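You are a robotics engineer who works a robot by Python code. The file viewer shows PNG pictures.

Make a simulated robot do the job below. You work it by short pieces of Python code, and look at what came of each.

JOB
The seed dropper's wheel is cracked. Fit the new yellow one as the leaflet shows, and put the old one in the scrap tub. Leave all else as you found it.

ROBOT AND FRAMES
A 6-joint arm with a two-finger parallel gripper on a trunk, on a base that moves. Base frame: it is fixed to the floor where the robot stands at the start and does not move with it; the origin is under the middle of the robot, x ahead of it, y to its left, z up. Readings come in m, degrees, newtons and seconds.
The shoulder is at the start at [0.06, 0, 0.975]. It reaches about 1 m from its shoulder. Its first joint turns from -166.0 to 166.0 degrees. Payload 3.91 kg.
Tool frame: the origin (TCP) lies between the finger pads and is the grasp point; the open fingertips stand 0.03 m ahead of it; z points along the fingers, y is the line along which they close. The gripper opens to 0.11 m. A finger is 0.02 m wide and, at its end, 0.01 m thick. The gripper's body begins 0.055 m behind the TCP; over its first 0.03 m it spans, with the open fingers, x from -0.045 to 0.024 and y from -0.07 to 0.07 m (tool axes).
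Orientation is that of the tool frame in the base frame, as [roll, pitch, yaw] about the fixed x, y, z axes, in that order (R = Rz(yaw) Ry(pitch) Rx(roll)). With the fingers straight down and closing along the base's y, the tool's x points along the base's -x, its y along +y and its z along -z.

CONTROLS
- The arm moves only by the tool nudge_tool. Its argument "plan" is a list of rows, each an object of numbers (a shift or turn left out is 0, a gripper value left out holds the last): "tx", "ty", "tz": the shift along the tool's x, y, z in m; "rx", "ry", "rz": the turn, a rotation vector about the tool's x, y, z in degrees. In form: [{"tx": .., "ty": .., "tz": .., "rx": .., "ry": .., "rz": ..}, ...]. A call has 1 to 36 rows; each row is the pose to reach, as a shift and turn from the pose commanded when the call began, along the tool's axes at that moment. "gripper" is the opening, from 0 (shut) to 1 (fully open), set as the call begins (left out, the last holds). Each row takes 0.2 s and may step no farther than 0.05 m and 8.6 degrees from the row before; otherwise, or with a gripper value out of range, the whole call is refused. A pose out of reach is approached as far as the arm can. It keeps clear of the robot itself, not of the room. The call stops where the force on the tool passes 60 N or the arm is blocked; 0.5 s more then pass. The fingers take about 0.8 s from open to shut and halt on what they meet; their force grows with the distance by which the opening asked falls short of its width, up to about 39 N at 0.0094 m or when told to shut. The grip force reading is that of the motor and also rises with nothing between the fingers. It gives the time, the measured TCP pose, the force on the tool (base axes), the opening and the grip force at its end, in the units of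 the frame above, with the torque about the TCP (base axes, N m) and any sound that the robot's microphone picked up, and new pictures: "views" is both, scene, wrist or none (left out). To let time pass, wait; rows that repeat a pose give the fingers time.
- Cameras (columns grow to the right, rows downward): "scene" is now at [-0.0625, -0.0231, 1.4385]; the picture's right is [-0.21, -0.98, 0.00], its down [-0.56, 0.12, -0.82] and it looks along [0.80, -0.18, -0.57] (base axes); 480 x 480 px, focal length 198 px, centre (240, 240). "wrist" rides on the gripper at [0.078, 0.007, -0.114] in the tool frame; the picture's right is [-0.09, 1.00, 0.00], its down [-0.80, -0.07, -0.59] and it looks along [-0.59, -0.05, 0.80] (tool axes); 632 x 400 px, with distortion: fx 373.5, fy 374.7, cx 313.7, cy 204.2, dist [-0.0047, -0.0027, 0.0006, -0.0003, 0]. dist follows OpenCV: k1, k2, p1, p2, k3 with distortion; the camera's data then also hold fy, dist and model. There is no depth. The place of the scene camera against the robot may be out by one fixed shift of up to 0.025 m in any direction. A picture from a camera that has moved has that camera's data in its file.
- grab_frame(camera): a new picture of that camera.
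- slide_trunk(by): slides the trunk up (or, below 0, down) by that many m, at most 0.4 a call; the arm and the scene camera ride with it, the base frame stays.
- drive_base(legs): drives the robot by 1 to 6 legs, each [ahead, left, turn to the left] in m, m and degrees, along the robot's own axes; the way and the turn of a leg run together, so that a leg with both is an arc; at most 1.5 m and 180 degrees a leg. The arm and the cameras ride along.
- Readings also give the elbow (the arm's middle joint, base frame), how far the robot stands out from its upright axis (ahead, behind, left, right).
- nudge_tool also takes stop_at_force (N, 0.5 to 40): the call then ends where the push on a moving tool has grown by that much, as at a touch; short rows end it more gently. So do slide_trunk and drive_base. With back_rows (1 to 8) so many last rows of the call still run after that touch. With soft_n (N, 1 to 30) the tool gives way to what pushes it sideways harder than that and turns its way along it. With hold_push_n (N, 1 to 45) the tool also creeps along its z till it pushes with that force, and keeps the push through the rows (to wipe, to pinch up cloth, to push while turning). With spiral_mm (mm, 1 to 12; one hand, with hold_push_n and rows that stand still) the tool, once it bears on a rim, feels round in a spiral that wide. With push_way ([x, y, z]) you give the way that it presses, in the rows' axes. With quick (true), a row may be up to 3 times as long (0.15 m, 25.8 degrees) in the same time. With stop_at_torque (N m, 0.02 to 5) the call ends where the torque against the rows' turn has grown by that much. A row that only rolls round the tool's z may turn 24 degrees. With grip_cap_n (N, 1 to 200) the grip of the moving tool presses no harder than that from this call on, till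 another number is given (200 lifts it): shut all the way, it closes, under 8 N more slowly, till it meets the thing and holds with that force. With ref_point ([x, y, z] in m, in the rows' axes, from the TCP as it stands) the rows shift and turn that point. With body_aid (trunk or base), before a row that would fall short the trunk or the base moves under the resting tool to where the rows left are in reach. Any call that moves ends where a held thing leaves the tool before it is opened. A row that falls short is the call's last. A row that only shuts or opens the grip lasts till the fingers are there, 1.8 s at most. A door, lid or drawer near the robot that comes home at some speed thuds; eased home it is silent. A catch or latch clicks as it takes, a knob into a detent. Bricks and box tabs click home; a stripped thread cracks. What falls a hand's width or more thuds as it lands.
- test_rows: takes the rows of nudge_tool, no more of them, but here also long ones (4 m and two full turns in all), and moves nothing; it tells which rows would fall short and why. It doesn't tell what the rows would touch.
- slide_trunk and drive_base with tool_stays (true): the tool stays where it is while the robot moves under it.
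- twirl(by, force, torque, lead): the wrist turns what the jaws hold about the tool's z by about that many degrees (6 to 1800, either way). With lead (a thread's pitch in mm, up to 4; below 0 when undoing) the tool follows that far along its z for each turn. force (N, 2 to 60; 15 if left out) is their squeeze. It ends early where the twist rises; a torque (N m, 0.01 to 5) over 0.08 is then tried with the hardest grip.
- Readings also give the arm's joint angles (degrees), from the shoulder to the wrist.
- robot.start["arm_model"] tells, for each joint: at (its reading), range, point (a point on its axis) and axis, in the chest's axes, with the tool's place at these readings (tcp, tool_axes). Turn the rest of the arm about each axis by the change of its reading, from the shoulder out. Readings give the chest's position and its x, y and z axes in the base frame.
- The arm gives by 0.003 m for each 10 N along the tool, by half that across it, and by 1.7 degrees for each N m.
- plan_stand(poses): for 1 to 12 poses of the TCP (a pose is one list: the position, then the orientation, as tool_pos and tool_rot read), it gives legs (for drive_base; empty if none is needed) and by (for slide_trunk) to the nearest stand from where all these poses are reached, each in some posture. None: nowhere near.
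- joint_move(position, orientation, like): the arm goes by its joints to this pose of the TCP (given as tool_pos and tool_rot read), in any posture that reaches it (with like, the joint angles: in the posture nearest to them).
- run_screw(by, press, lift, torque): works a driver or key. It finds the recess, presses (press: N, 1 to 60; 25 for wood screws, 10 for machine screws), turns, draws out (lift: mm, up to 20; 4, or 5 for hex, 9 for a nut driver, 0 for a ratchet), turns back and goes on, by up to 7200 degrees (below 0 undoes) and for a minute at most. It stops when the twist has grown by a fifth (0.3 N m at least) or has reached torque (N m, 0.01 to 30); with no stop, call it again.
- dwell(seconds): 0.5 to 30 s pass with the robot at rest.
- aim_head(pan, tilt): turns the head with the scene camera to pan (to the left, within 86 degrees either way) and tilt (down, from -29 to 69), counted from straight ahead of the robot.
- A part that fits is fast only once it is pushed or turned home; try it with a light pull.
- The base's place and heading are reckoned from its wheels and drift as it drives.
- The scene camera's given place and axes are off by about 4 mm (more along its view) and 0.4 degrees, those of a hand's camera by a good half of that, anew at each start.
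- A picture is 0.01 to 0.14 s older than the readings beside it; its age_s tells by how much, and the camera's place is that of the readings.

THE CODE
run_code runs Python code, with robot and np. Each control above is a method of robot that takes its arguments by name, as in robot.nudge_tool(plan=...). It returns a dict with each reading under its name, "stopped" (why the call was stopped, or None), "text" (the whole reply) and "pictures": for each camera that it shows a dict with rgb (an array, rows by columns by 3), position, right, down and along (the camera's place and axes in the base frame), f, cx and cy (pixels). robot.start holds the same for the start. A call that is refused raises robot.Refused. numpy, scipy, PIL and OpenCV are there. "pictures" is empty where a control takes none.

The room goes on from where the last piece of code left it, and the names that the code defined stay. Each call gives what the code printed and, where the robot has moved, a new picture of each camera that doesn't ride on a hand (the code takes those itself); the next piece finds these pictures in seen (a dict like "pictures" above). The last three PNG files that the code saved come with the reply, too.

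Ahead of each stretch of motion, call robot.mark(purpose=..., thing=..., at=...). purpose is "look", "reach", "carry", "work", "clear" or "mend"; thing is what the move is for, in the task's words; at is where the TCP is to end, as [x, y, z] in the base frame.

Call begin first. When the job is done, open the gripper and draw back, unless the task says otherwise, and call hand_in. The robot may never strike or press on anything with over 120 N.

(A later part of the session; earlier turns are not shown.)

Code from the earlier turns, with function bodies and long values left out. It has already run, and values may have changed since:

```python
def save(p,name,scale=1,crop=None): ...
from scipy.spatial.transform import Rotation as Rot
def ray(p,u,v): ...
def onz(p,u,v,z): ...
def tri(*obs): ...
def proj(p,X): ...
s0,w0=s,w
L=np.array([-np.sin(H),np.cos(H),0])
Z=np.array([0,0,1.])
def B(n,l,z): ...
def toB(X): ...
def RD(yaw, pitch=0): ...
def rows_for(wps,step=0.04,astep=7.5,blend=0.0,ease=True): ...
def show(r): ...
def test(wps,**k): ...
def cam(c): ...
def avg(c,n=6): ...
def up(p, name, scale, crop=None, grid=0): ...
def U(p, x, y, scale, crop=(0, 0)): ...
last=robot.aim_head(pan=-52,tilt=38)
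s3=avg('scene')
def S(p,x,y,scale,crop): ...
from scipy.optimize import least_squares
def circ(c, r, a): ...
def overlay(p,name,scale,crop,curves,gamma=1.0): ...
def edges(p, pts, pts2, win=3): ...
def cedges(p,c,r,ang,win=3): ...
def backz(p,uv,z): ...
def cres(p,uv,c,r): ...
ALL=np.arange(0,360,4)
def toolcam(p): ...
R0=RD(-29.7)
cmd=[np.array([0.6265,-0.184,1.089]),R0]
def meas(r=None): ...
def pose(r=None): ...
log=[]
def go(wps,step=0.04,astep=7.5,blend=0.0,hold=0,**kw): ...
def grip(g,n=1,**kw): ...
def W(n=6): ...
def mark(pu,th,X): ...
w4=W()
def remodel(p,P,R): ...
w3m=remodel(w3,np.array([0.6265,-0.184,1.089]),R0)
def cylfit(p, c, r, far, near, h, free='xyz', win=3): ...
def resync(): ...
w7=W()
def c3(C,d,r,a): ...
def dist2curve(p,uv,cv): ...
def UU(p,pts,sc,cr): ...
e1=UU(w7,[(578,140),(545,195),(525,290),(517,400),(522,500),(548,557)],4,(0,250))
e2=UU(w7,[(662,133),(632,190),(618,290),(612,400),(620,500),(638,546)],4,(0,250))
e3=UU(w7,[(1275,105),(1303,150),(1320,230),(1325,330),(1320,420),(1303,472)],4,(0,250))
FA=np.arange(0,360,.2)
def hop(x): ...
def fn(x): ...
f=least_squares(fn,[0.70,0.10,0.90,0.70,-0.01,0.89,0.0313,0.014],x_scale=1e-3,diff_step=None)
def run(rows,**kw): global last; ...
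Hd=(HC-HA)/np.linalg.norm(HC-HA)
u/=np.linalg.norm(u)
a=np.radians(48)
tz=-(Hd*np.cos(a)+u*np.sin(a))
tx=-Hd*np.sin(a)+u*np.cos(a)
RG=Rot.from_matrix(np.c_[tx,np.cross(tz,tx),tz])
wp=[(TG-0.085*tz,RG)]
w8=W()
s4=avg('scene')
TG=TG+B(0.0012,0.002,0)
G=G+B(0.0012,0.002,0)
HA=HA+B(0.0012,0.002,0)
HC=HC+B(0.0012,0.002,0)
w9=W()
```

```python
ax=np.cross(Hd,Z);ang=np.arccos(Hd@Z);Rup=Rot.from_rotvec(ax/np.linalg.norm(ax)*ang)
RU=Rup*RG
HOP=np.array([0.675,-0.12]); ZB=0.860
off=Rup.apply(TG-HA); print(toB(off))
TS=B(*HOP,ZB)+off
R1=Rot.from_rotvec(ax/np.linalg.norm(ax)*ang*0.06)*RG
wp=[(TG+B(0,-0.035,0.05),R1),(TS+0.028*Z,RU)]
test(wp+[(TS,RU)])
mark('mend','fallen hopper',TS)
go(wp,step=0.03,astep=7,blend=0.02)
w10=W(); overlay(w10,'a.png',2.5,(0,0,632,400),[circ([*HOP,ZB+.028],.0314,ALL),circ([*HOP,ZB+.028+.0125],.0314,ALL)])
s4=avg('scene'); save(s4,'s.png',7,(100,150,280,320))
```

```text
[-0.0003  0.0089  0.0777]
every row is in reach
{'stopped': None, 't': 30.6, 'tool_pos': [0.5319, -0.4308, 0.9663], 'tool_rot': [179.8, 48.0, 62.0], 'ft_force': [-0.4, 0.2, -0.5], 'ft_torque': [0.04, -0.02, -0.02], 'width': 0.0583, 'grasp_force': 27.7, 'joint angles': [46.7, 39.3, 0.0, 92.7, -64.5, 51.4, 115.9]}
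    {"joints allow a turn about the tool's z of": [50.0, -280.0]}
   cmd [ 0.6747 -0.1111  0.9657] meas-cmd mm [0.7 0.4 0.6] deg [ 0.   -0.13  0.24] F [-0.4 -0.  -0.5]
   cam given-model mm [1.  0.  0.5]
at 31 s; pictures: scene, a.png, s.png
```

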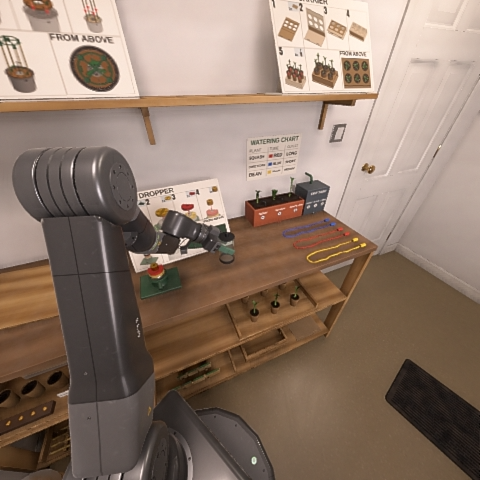

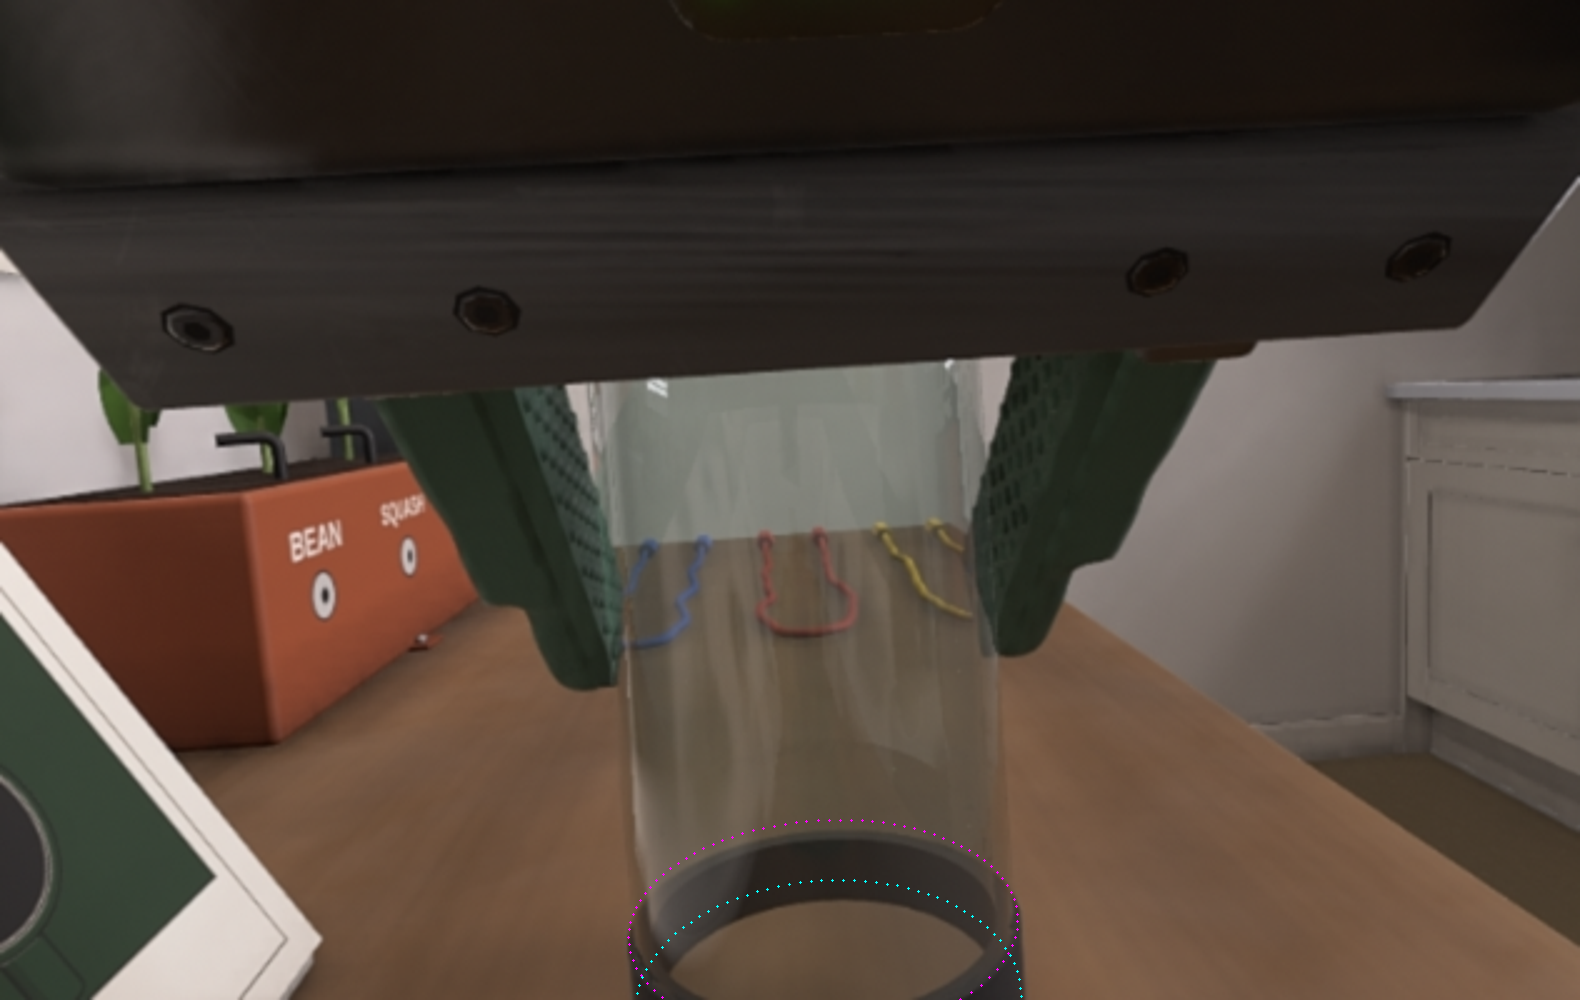

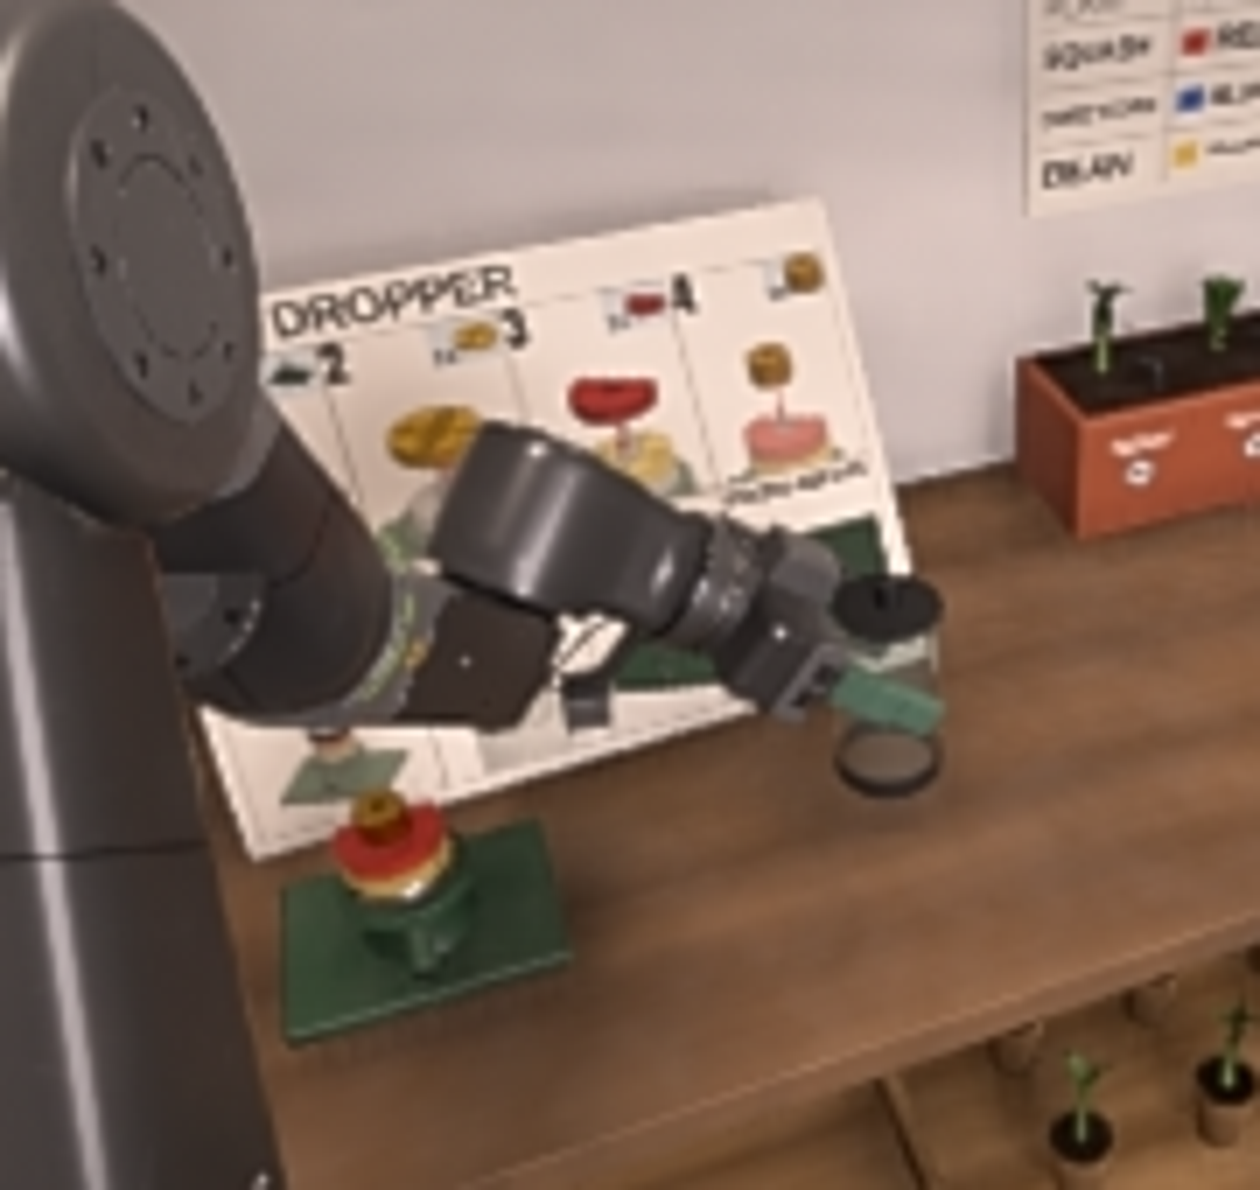

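```python
def down(zs,**kw):
    # rows straight down (base z) to the given heights
    p0,Rr=pose(); rows=[]
    for z in zs:
        t=Rr.inv().apply([0,0,z-p0[2]]); rows.append(dict(tx=float(t[0]),ty=float(t[1]),tz=float(t[2])))
    return run(rows,**kw)
z0=TS[2]
down(z0+np.r_[0.023,0.018,0.013,0.009,np.arange(0.006,-0.0101,-0.002)],stop_at_force=3)
w11=W(); overlay(w11,'a.png',2.5,(0,0,632,400),[circ([*HOP,ZB],.0314,ALL),circ([*HOP,ZB+.0125],.0314,ALL)])
```

```text
{'stopped': "stopped in row 13: the force on the tool changed by as much as was asked; the commanded pose now lies on the row's line, as far along as the tool got", 't': 33.6, 'tool_pos': [0.5301, -0.4306, 0.9348], 'tool_rot': [179.8, 48.0, 62.0], 'ft_force': [1.3, 0.4, 0.5], 'ft_torque': [0.0, 0.0, -0.02], 'width': 0.0583, 'grasp_force': 27.0, 'joint angles': [47.2, 42.2, 0.0, 94.4, -68.1, 49.2, 121.1]}
    {"joints allow a turn about the tool's z of": [50.0, -290.0], 'stopped in row 13': "the force on the tool changed by as much as was asked; the commanded pose now lies on the row's line, as far along as the tool got"}
   cmd [ 0.6747 -0.1111  0.9277] meas-cmd mm [-0.9 -0.3  7.1] deg [ 0.   -0.13  0.24] F [0.9 1.  0.5]
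   cmd reset [ 0.6747 -0.1111  0.9355]
   cam given-model mm [0.3 1.  0.7]
at 34 s; pictures: scene, a.png
```

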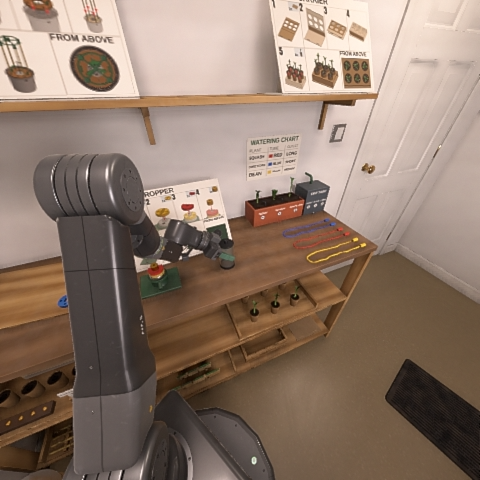

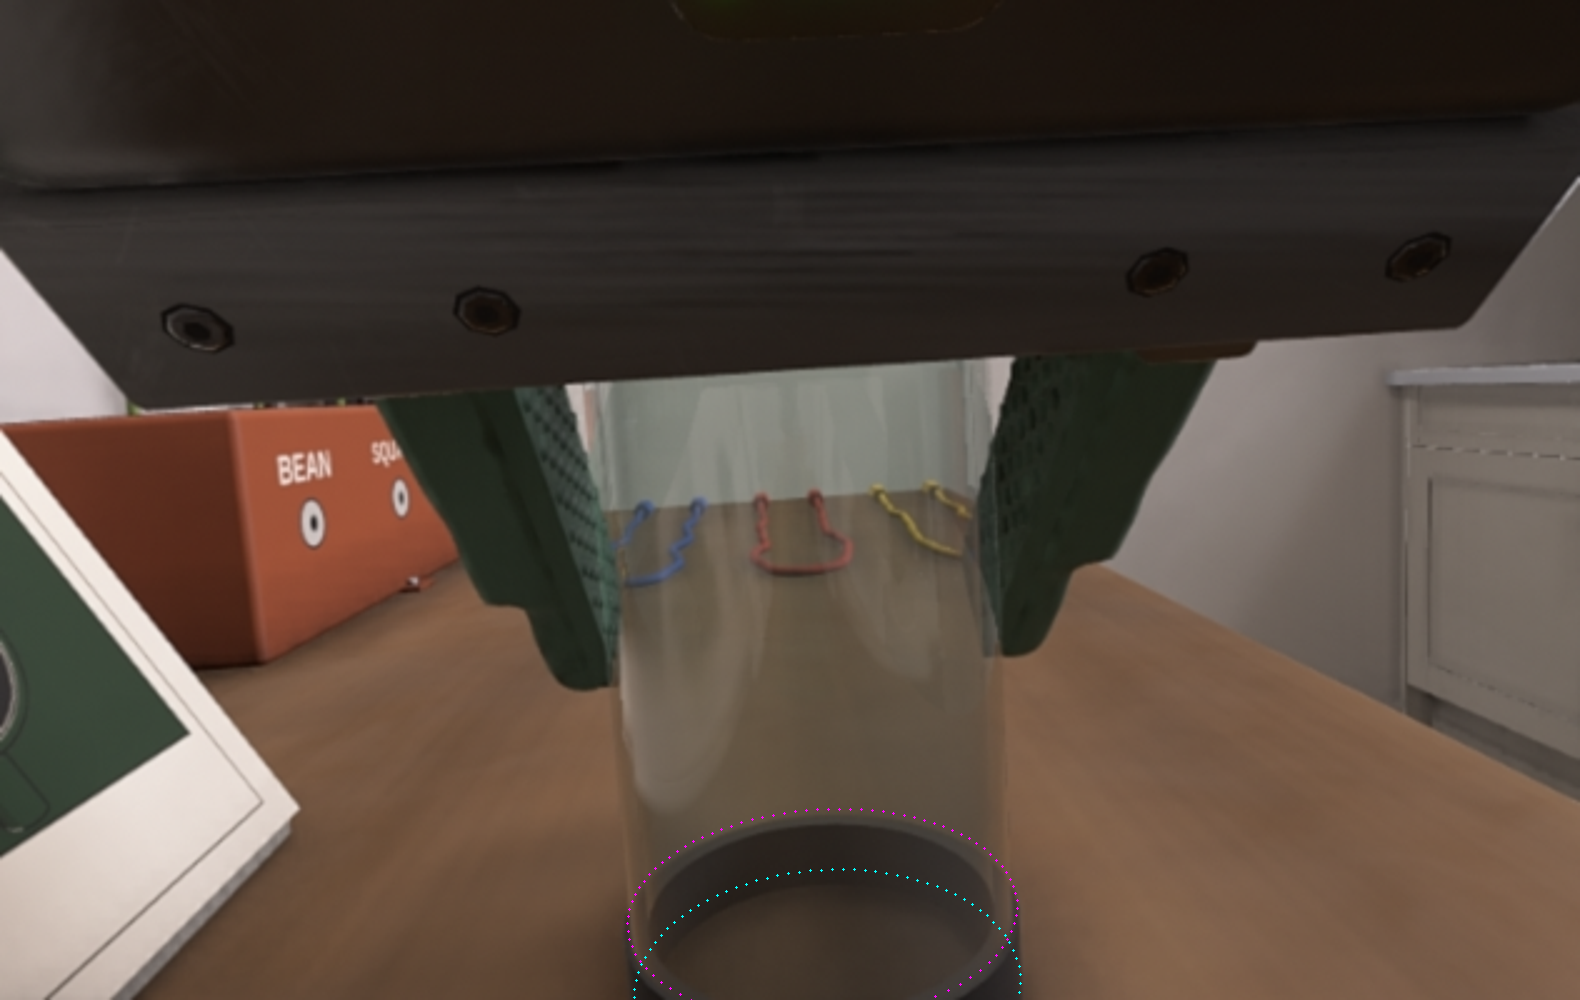

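```python
P,R=pose(); tz=R.apply([0,0,1])
mark('clear','hopper',P-0.085*tz)
grip(0.78,1)
T=B(0.668,0.147,1.02)
wp=[(P-0.09*tz,R),(T,R0)]
mark('reach','brass nut',B(0.674,0.147,0.974))
go(wp,blend=0.02)
w12=W(); up(w12,'w.png',2.5); up(w12,'a.png',8,(240,260,410,400))
s4=avg('scene'); save(s4,'s.png',7,(100,150,280,320))
```

```text
{'stopped': None, 't': 34.4, 'tool_pos': [0.5301, -0.4308, 0.935], 'tool_rot': [-180.0, 48.0, 62.0], 'ft_force': [0.6, 0.0, 0.2], 'ft_torque': [-0.01, 0.02, 0.02], 'width': 0.0855, 'grasp_force': 0.1, 'joint angles': [47.2, 42.2, 0.0, 94.4, -68.0, 49.3, 121.0]}
    {'mean force': [0.17, 0.28, 0.14], "joints allow a turn about the tool's z of": [50.0, -290.0]}
   cmd [ 0.6747 -0.1111  0.9355] meas-cmd mm [-0.8 -0.5 -0.5] deg [0.   0.   0.09] F [0.5 0.3 0.2]
{'stopped': None, 't': 38.2, 'tool_pos': [0.6541, -0.2003, 1.0188], 'tool_rot': [180.0, 0.2, 150.4], 'ft_force': [-0.4, 1.1, 0.4], 'ft_torque': [0.02, 0.0, 0.03], 'width': 0.0855, 'grasp_force': 0.0, 'joint angles': [30.2, 26.3, 0.0, 81.4, 0.0, 72.1, -0.4]}
    {"joints allow a turn about the tool's z of": [170.0, -170.0]}
   cmd [0.668 0.147 1.02 ] meas-cmd mm [-0.6  3.1 -1.2] deg [ 0.  -0.2  0.1] F [-0.9  0.8  0.4]
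   cam given-model mm [-0.1  1.3 -1.4]
at 38 s; pictures: scene, w.png, a.png, s.png
```

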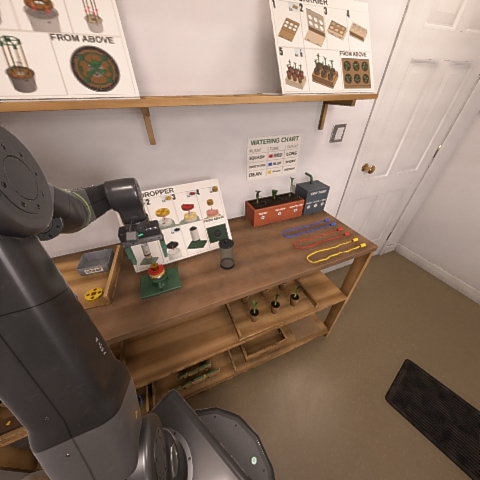

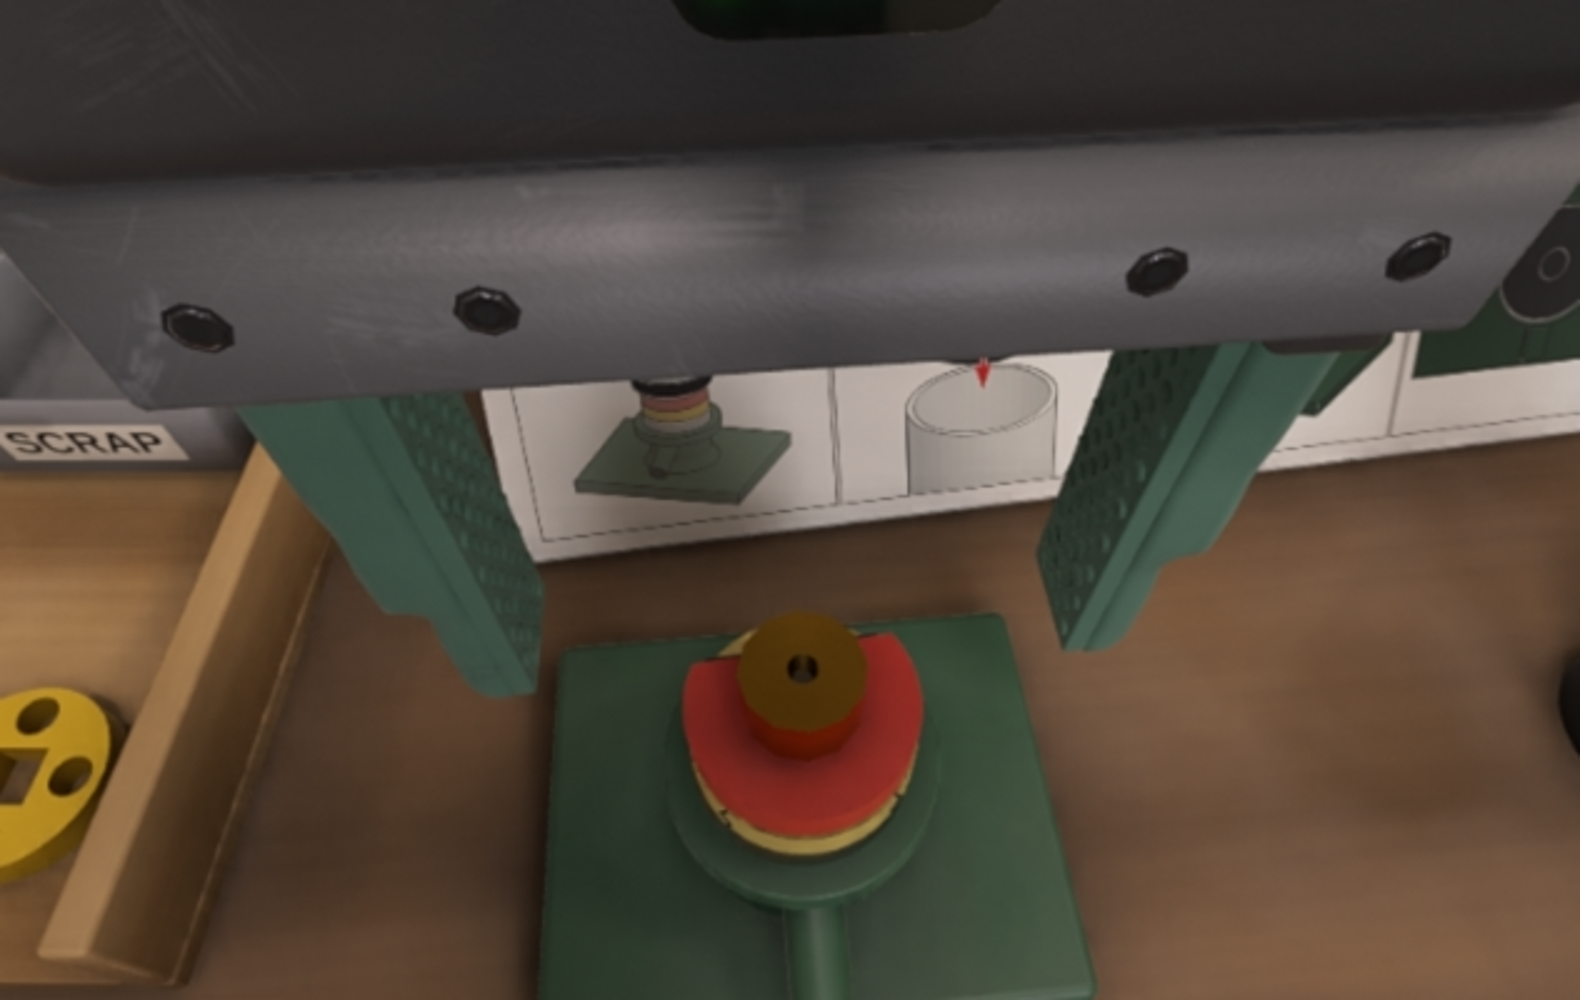

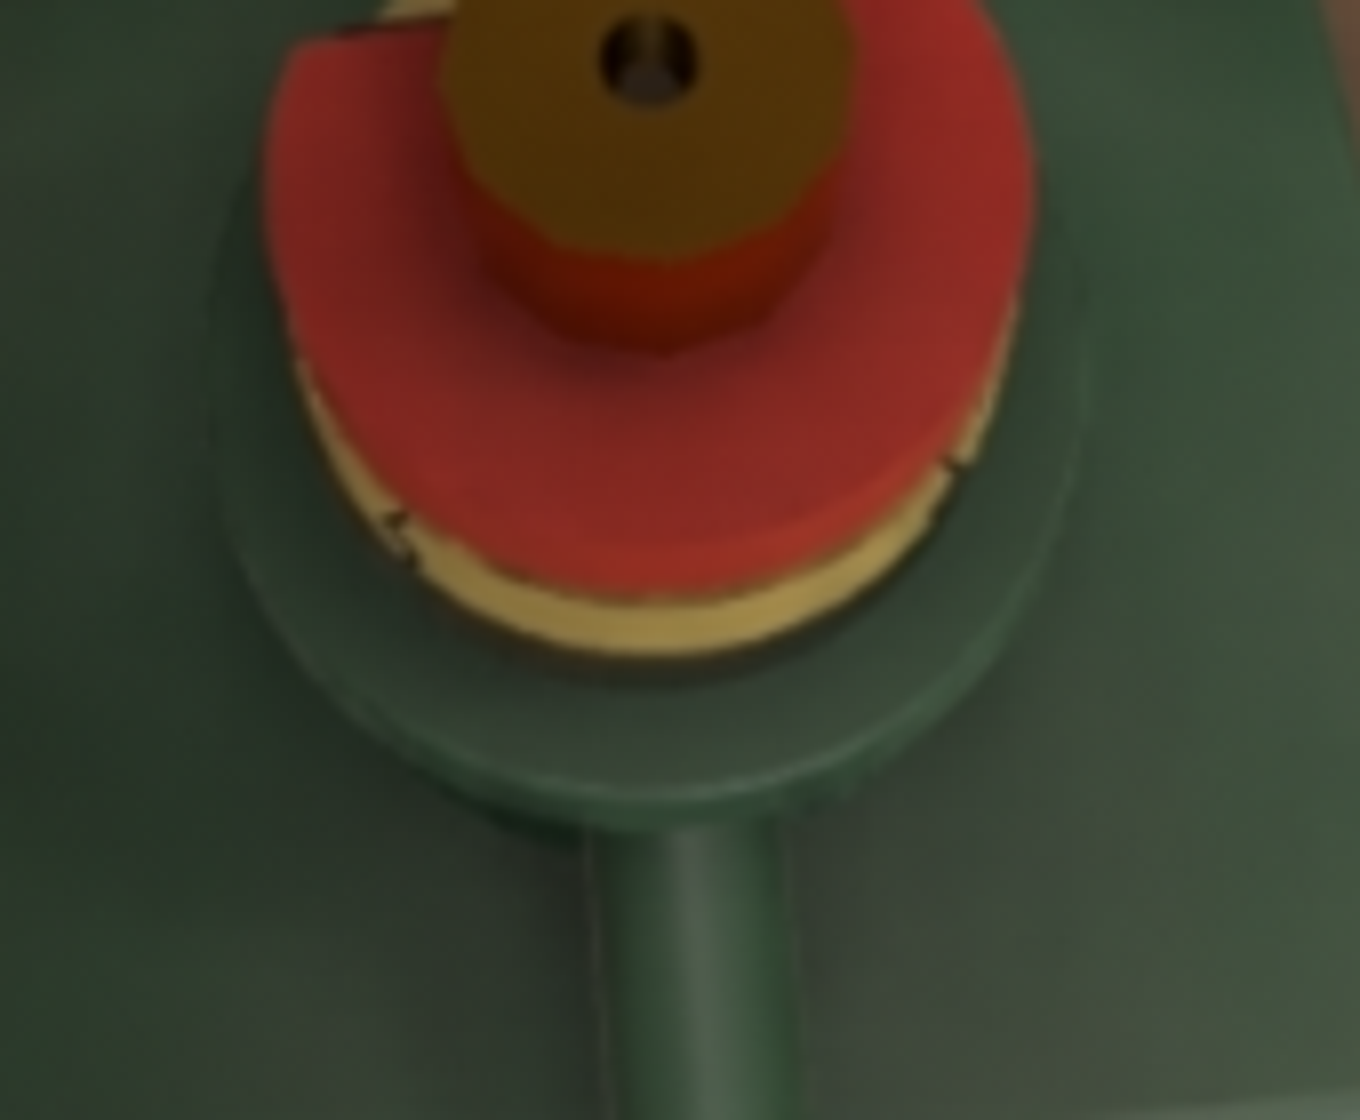

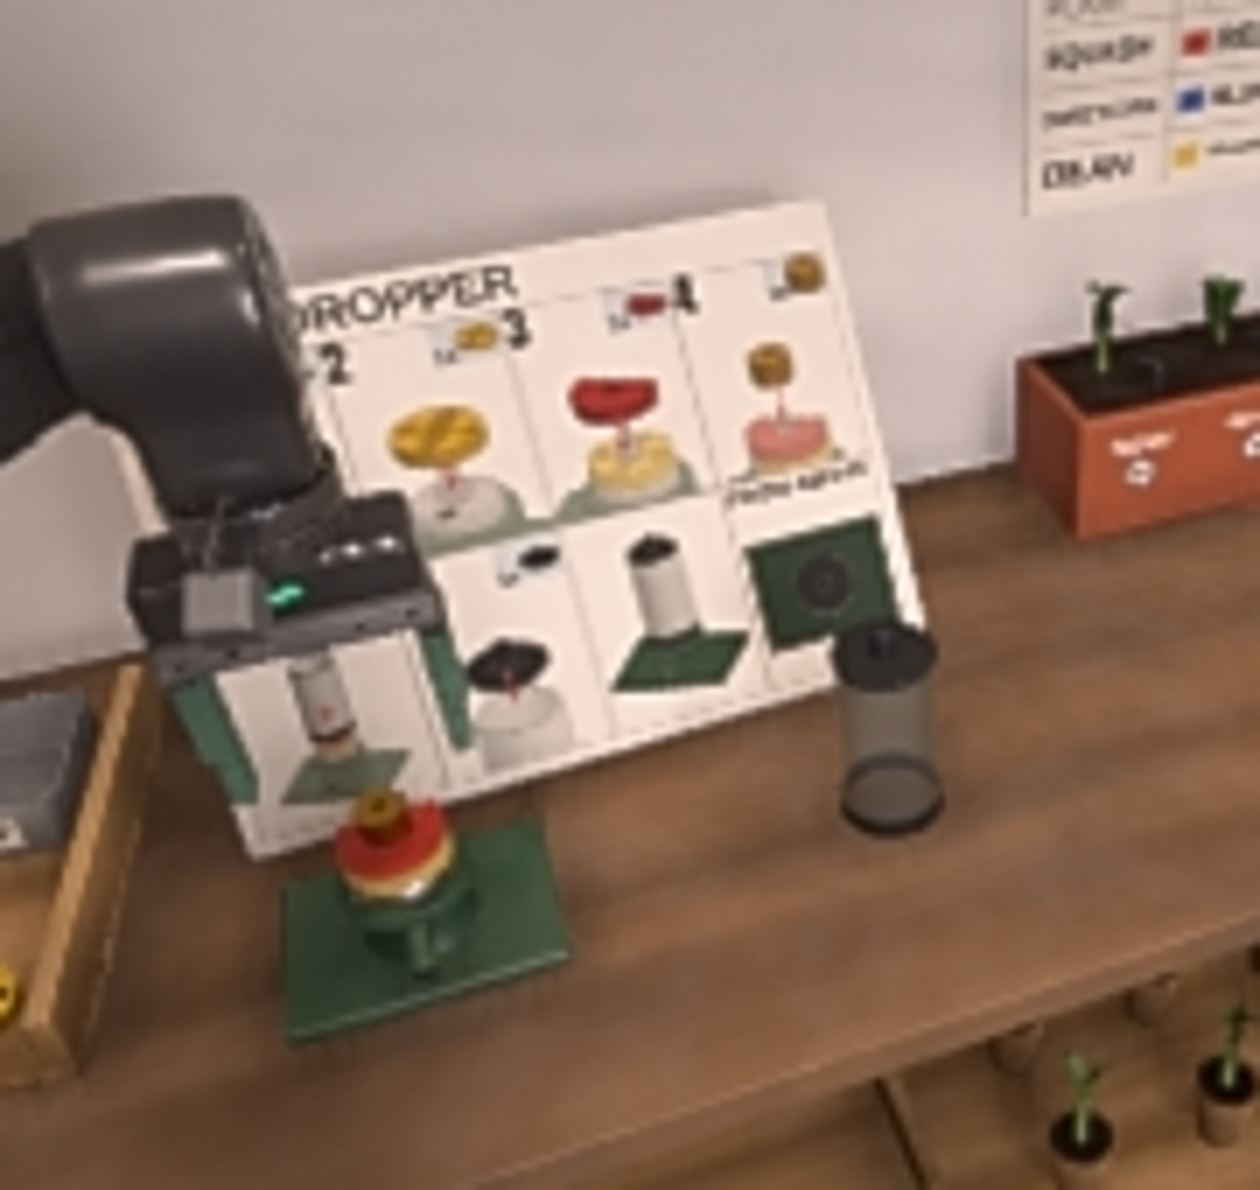

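```python
X,e=tri(U(w7,54,390,4,(0,250)),U(w12,650,60,8,(240,260))); print('nut hole',toB(X),e)
X,e=tri(U(w7,338,297,4,(0,250)),U(w12,893,634,2.5)); print('red corner',toB(X),e)
X,e=tri(U(w7,80,250,4,(0,250)),U(w12,561,650,2.5)); print('plate corner',toB(X),e)
A=toB(onz(*U(w12,650,60,8,(240,260)),0.956))[:2]; print(A)
cv=[circ([*A,.956],.0125,ALL),circ([*A,.940],.0125,ALL),circ([*A,.940],.025,ALL),circ([*A,.930],.025,ALL),circ([*A,.920],.025,ALL),circ([*A,.912],.033,ALL)]
overlay(w12,'a.png',9,(250,235,400,375),cv,0.7); overlay(w7,'b.png',10,(0,295,150,400),cv,0.7)
```

```text
nut hole [0.6734 0.1455 0.958 ] [0.0003, 0.0003]
red corner [0.688  0.1233 0.9418] [0.0003, 0.0003]
plate corner [0.7262 0.2147 0.8732] [0.0005, 0.0005]
[0.6747 0.1454]
at 38 s; pictures: a.png, b.png
```

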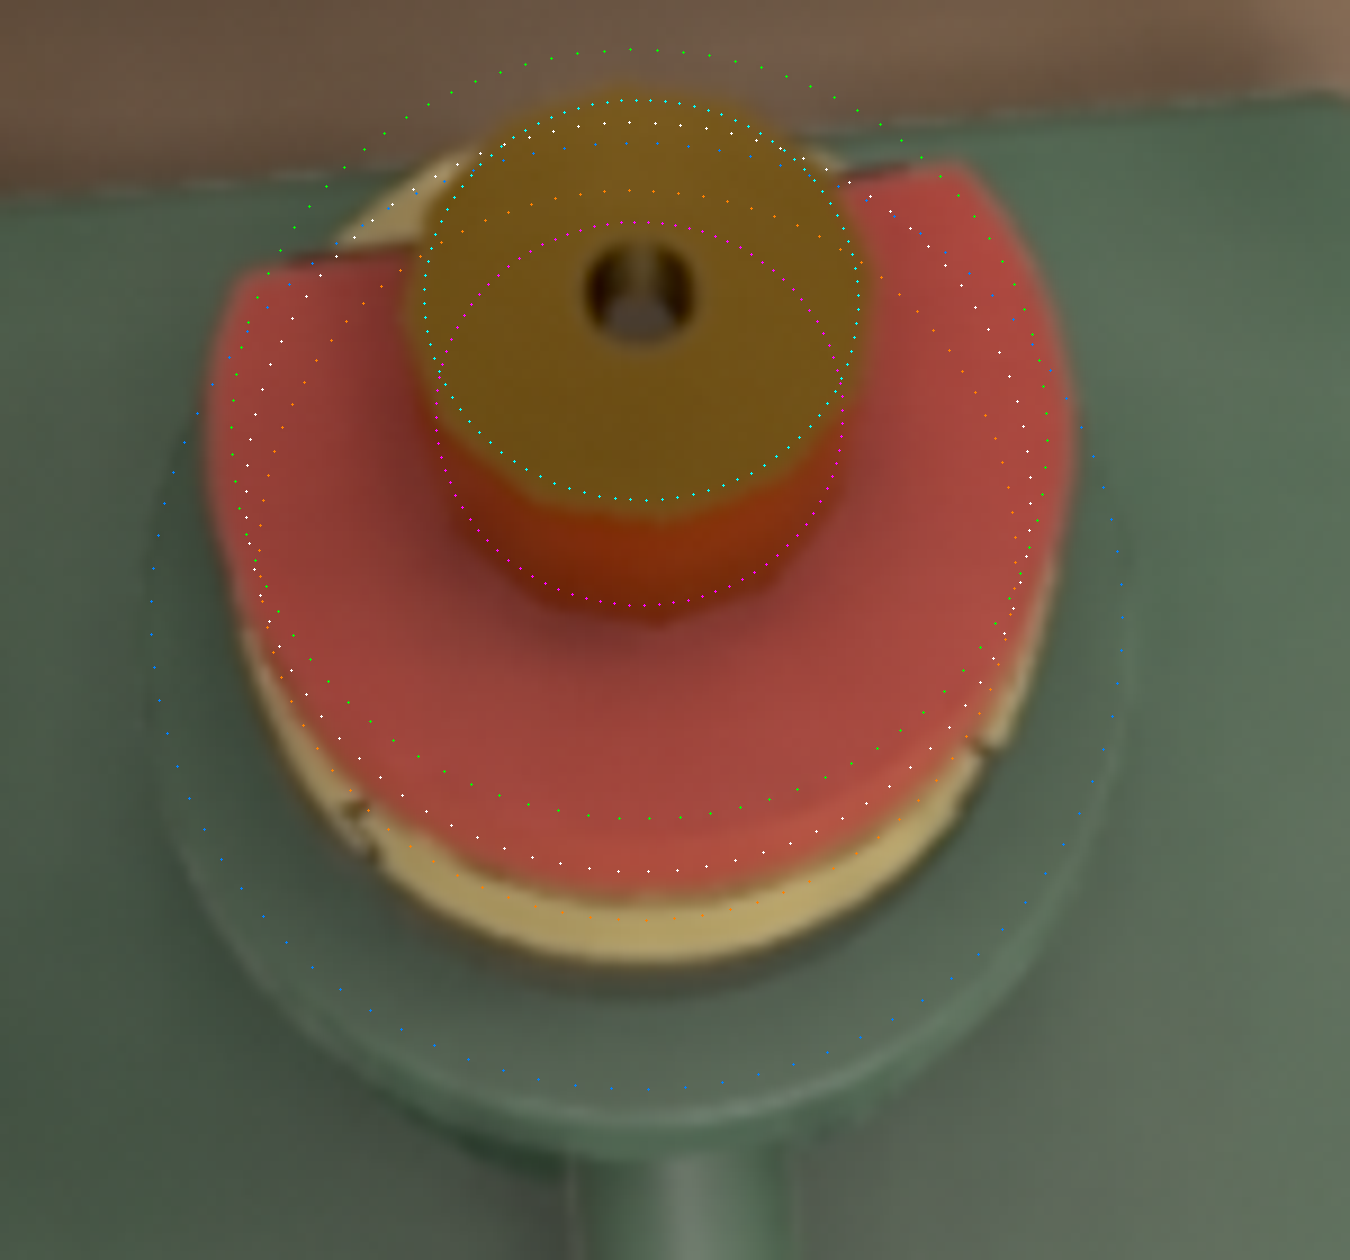

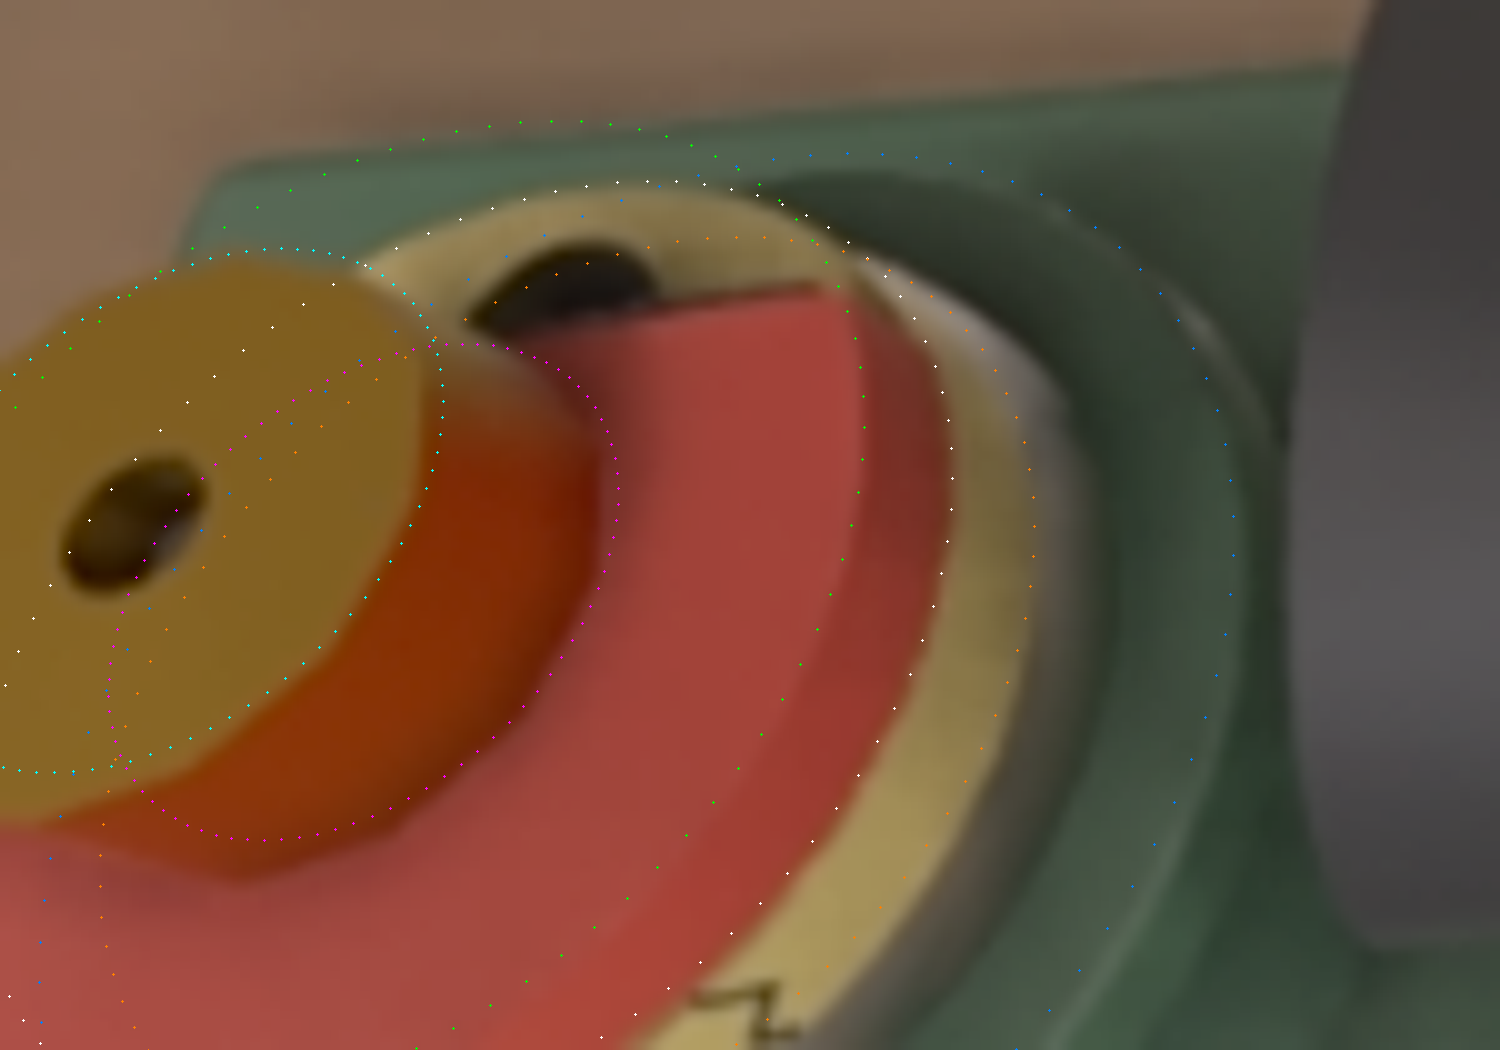

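```python
AX=toB(onz(*U(w12,650,60,8,(240,260)),0.958))[:2]; print(AX)
def ang(X,A=None):
    A=AX if A is None else A; d=X[:2]-A; return np.degrees(np.arctan2(d[1],d[0])).round(1),np.linalg.norm(d).round(4)
for xy in [(660,522),(405,315),(878,275),(537,503),(782,482)]: print(ang(toB(onz(*U(w12,*xy,9,(250,235)),0.958))))
for xy in [(245,272),(960,160)]: print('red',ang(toB(onz(*U(w12,*xy,9,(250,235)),0.942))))
def RY(a): return RD(-29.7+a)
T=B(*AX,0.975); mark('reach','brass nut',T)
go([(B(*AX,0.995),RY(-12)),(T,RY(-15))],step=0.015,blend=0.008,gripper=0.37,grip_cap_n=200)
w13=W()
cv=[circ([*AX,.958],.0135,ALL),circ([*AX,.942],.0135,ALL),circ([*AX,.942],.0262,ALL),circ([*AX,.932],.0262,ALL),circ([*AX,.922],.0262,ALL),circ([*AX,.914],.034,ALL),circ([*AX,.958],.003,ALL)]
overlay(w13,'a.png',7,(230,190,420,360),cv,0.7)
```

```text
[0.6738 0.1455]
(np.float64(178.9), np.float64(0.0136))
(np.float64(90.9), np.float64(0.0135))
(np.float64(-90.5), np.float64(0.0136))
(np.float64(150.2), np.float64(0.0138))
(np.float64(-150.9), np.float64(0.0137))
red (np.float64(64.8), np.float64(0.0262))
red (np.float64(-55.7), np.float64(0.0265))
{'stopped': None, 't': 39.4, 'tool_pos': [0.6565, -0.2064, 0.9738], 'tool_rot': [180.0, 0.0, 135.3], 'ft_force': [0.5, -0.5, 0.1], 'ft_torque': [-0.02, 0.02, 0.02], 'width': 0.0414, 'grasp_force': 0.0, 'joint angles': [30.5, 30.0, 0.0, 84.1, 0.0, 65.8, 14.4]}
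    {"joints allow a turn about the tool's z of": [150.0, -180.0]}
   cmd [0.6738 0.1455 0.975 ] meas-cmd mm [-1.3  0.5 -1.2] deg [ 0. -0.  0.] F [ 0.7 -0.2  0.1]
   cam given-model mm [-0.5 -0.2 -1.3]
at 39 s; pictures: scene, a.png
```

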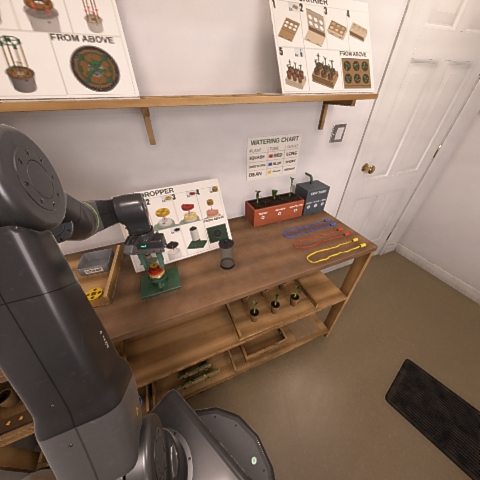

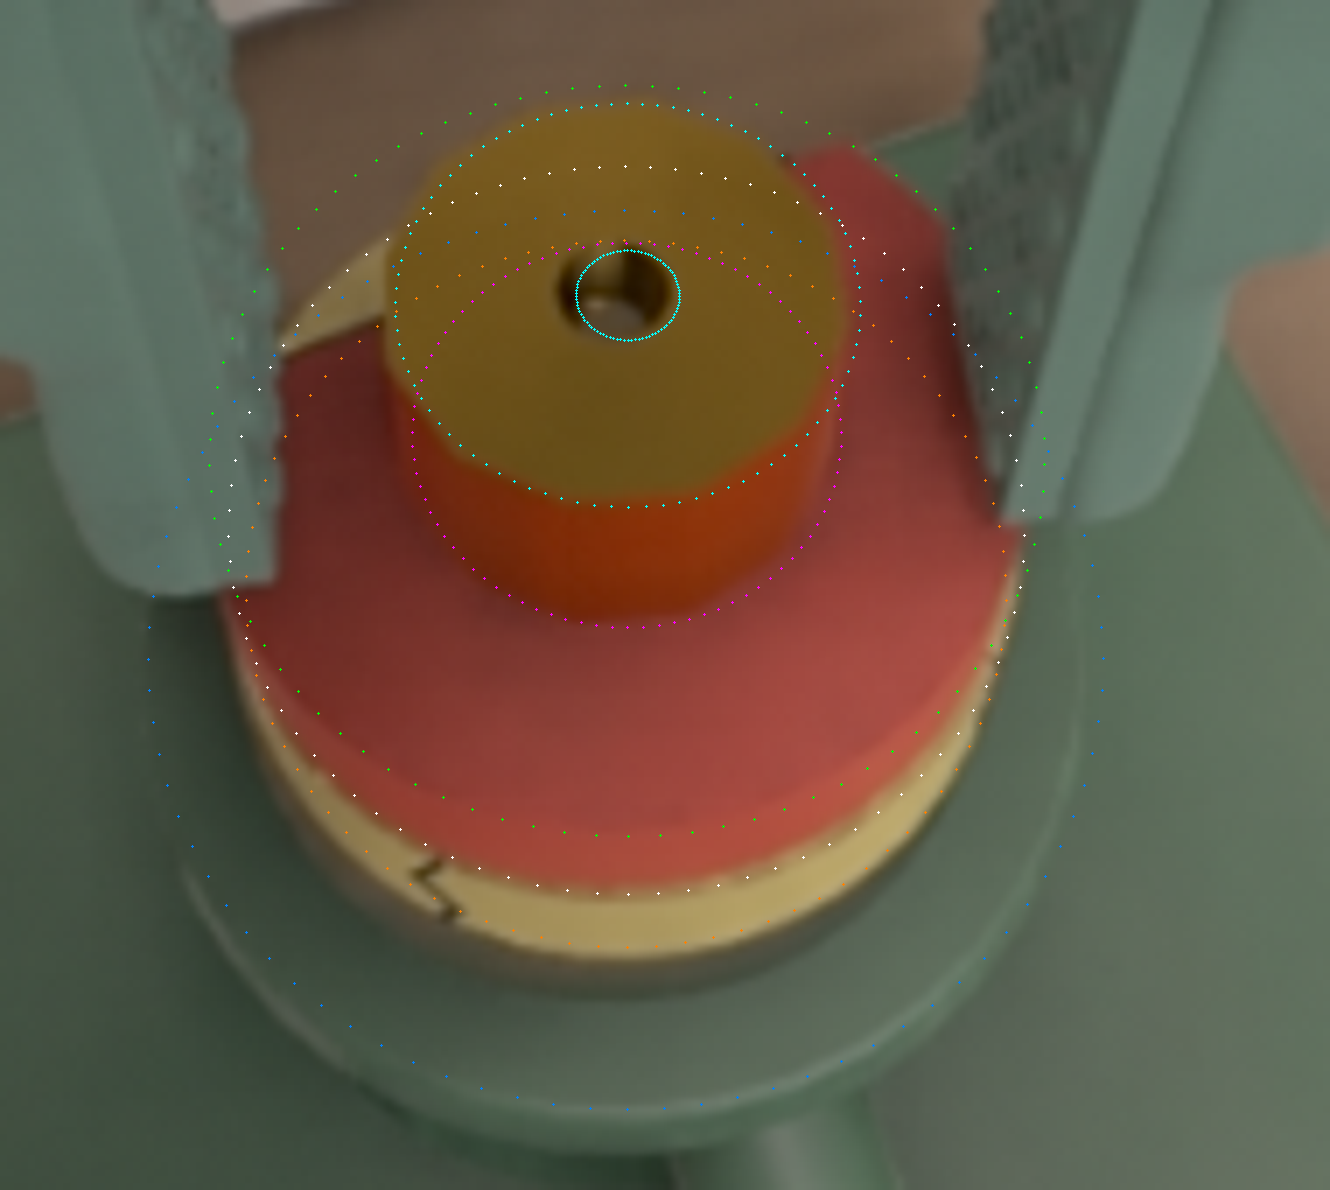

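```python
AX=toB(onz(*U(w13,616,290,7,(230,190)),0.958))[:2]; print(AX)
go([(B(*AX,0.975),RY(-15))],hold=1,gripper=0.21)
mark('work','brass nut',B(*AX,0.977))
last=robot.twirl(by=-360,force=25,torque=0.6,lead=-1.5); show(last)
Pm=resync(); print(toB(Pm),toB(cmd[0]),(cmd[1]*R0.inv()).as_rotvec(degrees=True)); cmd[0][2]=Pm[2]
w14=W()
cv=[circ([*AX,.958],.0135,ALL),circ([*AX,.942],.0135,ALL),circ([*AX,.942],.0262,ALL),circ([*AX,.932],.0262,ALL),circ([*AX,.922],.0262,ALL),circ([*AX,.914],.034,ALL),circ([*AX,.958],.003,ALL)]
overlay(w14,'a.png',7,(230,190,420,360),cv,0.7)
```

```text
[0.6743 0.1461]
{'stopped': None, 't': 40.4, 'tool_pos': [0.657, -0.2062, 0.9742], 'tool_rot': [179.9, 0.0, 135.3], 'ft_force': [0.7, 1.6, 0.5], 'ft_torque': [0.02, -0.01, -0.04], 'width': 0.0256, 'grasp_force': 10.5, 'joint angles': [30.5, 30.1, 0.0, 83.9, 0.1, 65.9, 14.4]}
    {"joints allow a turn about the tool's z of": [150.0, -180.0]}
   cmd [0.6743 0.1461 0.975 ] meas-cmd mm [-1.5  0.4 -0.8] deg [ 0.1  -0.03 -0.  ] F [-0.2  1.7  0.5]
{'stopped': None, 't': 58.3, 'tool_pos': [0.659, -0.2063, 0.9766], 'tool_rot': [179.6, -0.1, 135.5], 'ft_force': [0.5, 0.1, -0.9], 'ft_torque': [-0.01, 0.01, 0.01], 'width': 0.0407, 'grasp_force': 0.1, 'joint angles': [30.6, 30.0, 0.0, 83.5, 0.4, 66.3, 14.1]}
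    {'mean force': [0.78, -1.19, -1.86], 'fingers rolled': -360.0, 'strokes': 4}
[0.6741 0.1469 0.976 ] [0.6743 0.1461 0.975 ] [  0.38    -0.1917 -14.8444]
   cam given-model mm [-0.8  0.5 -0.6]
at 58 s; pictures: scene, a.png
```

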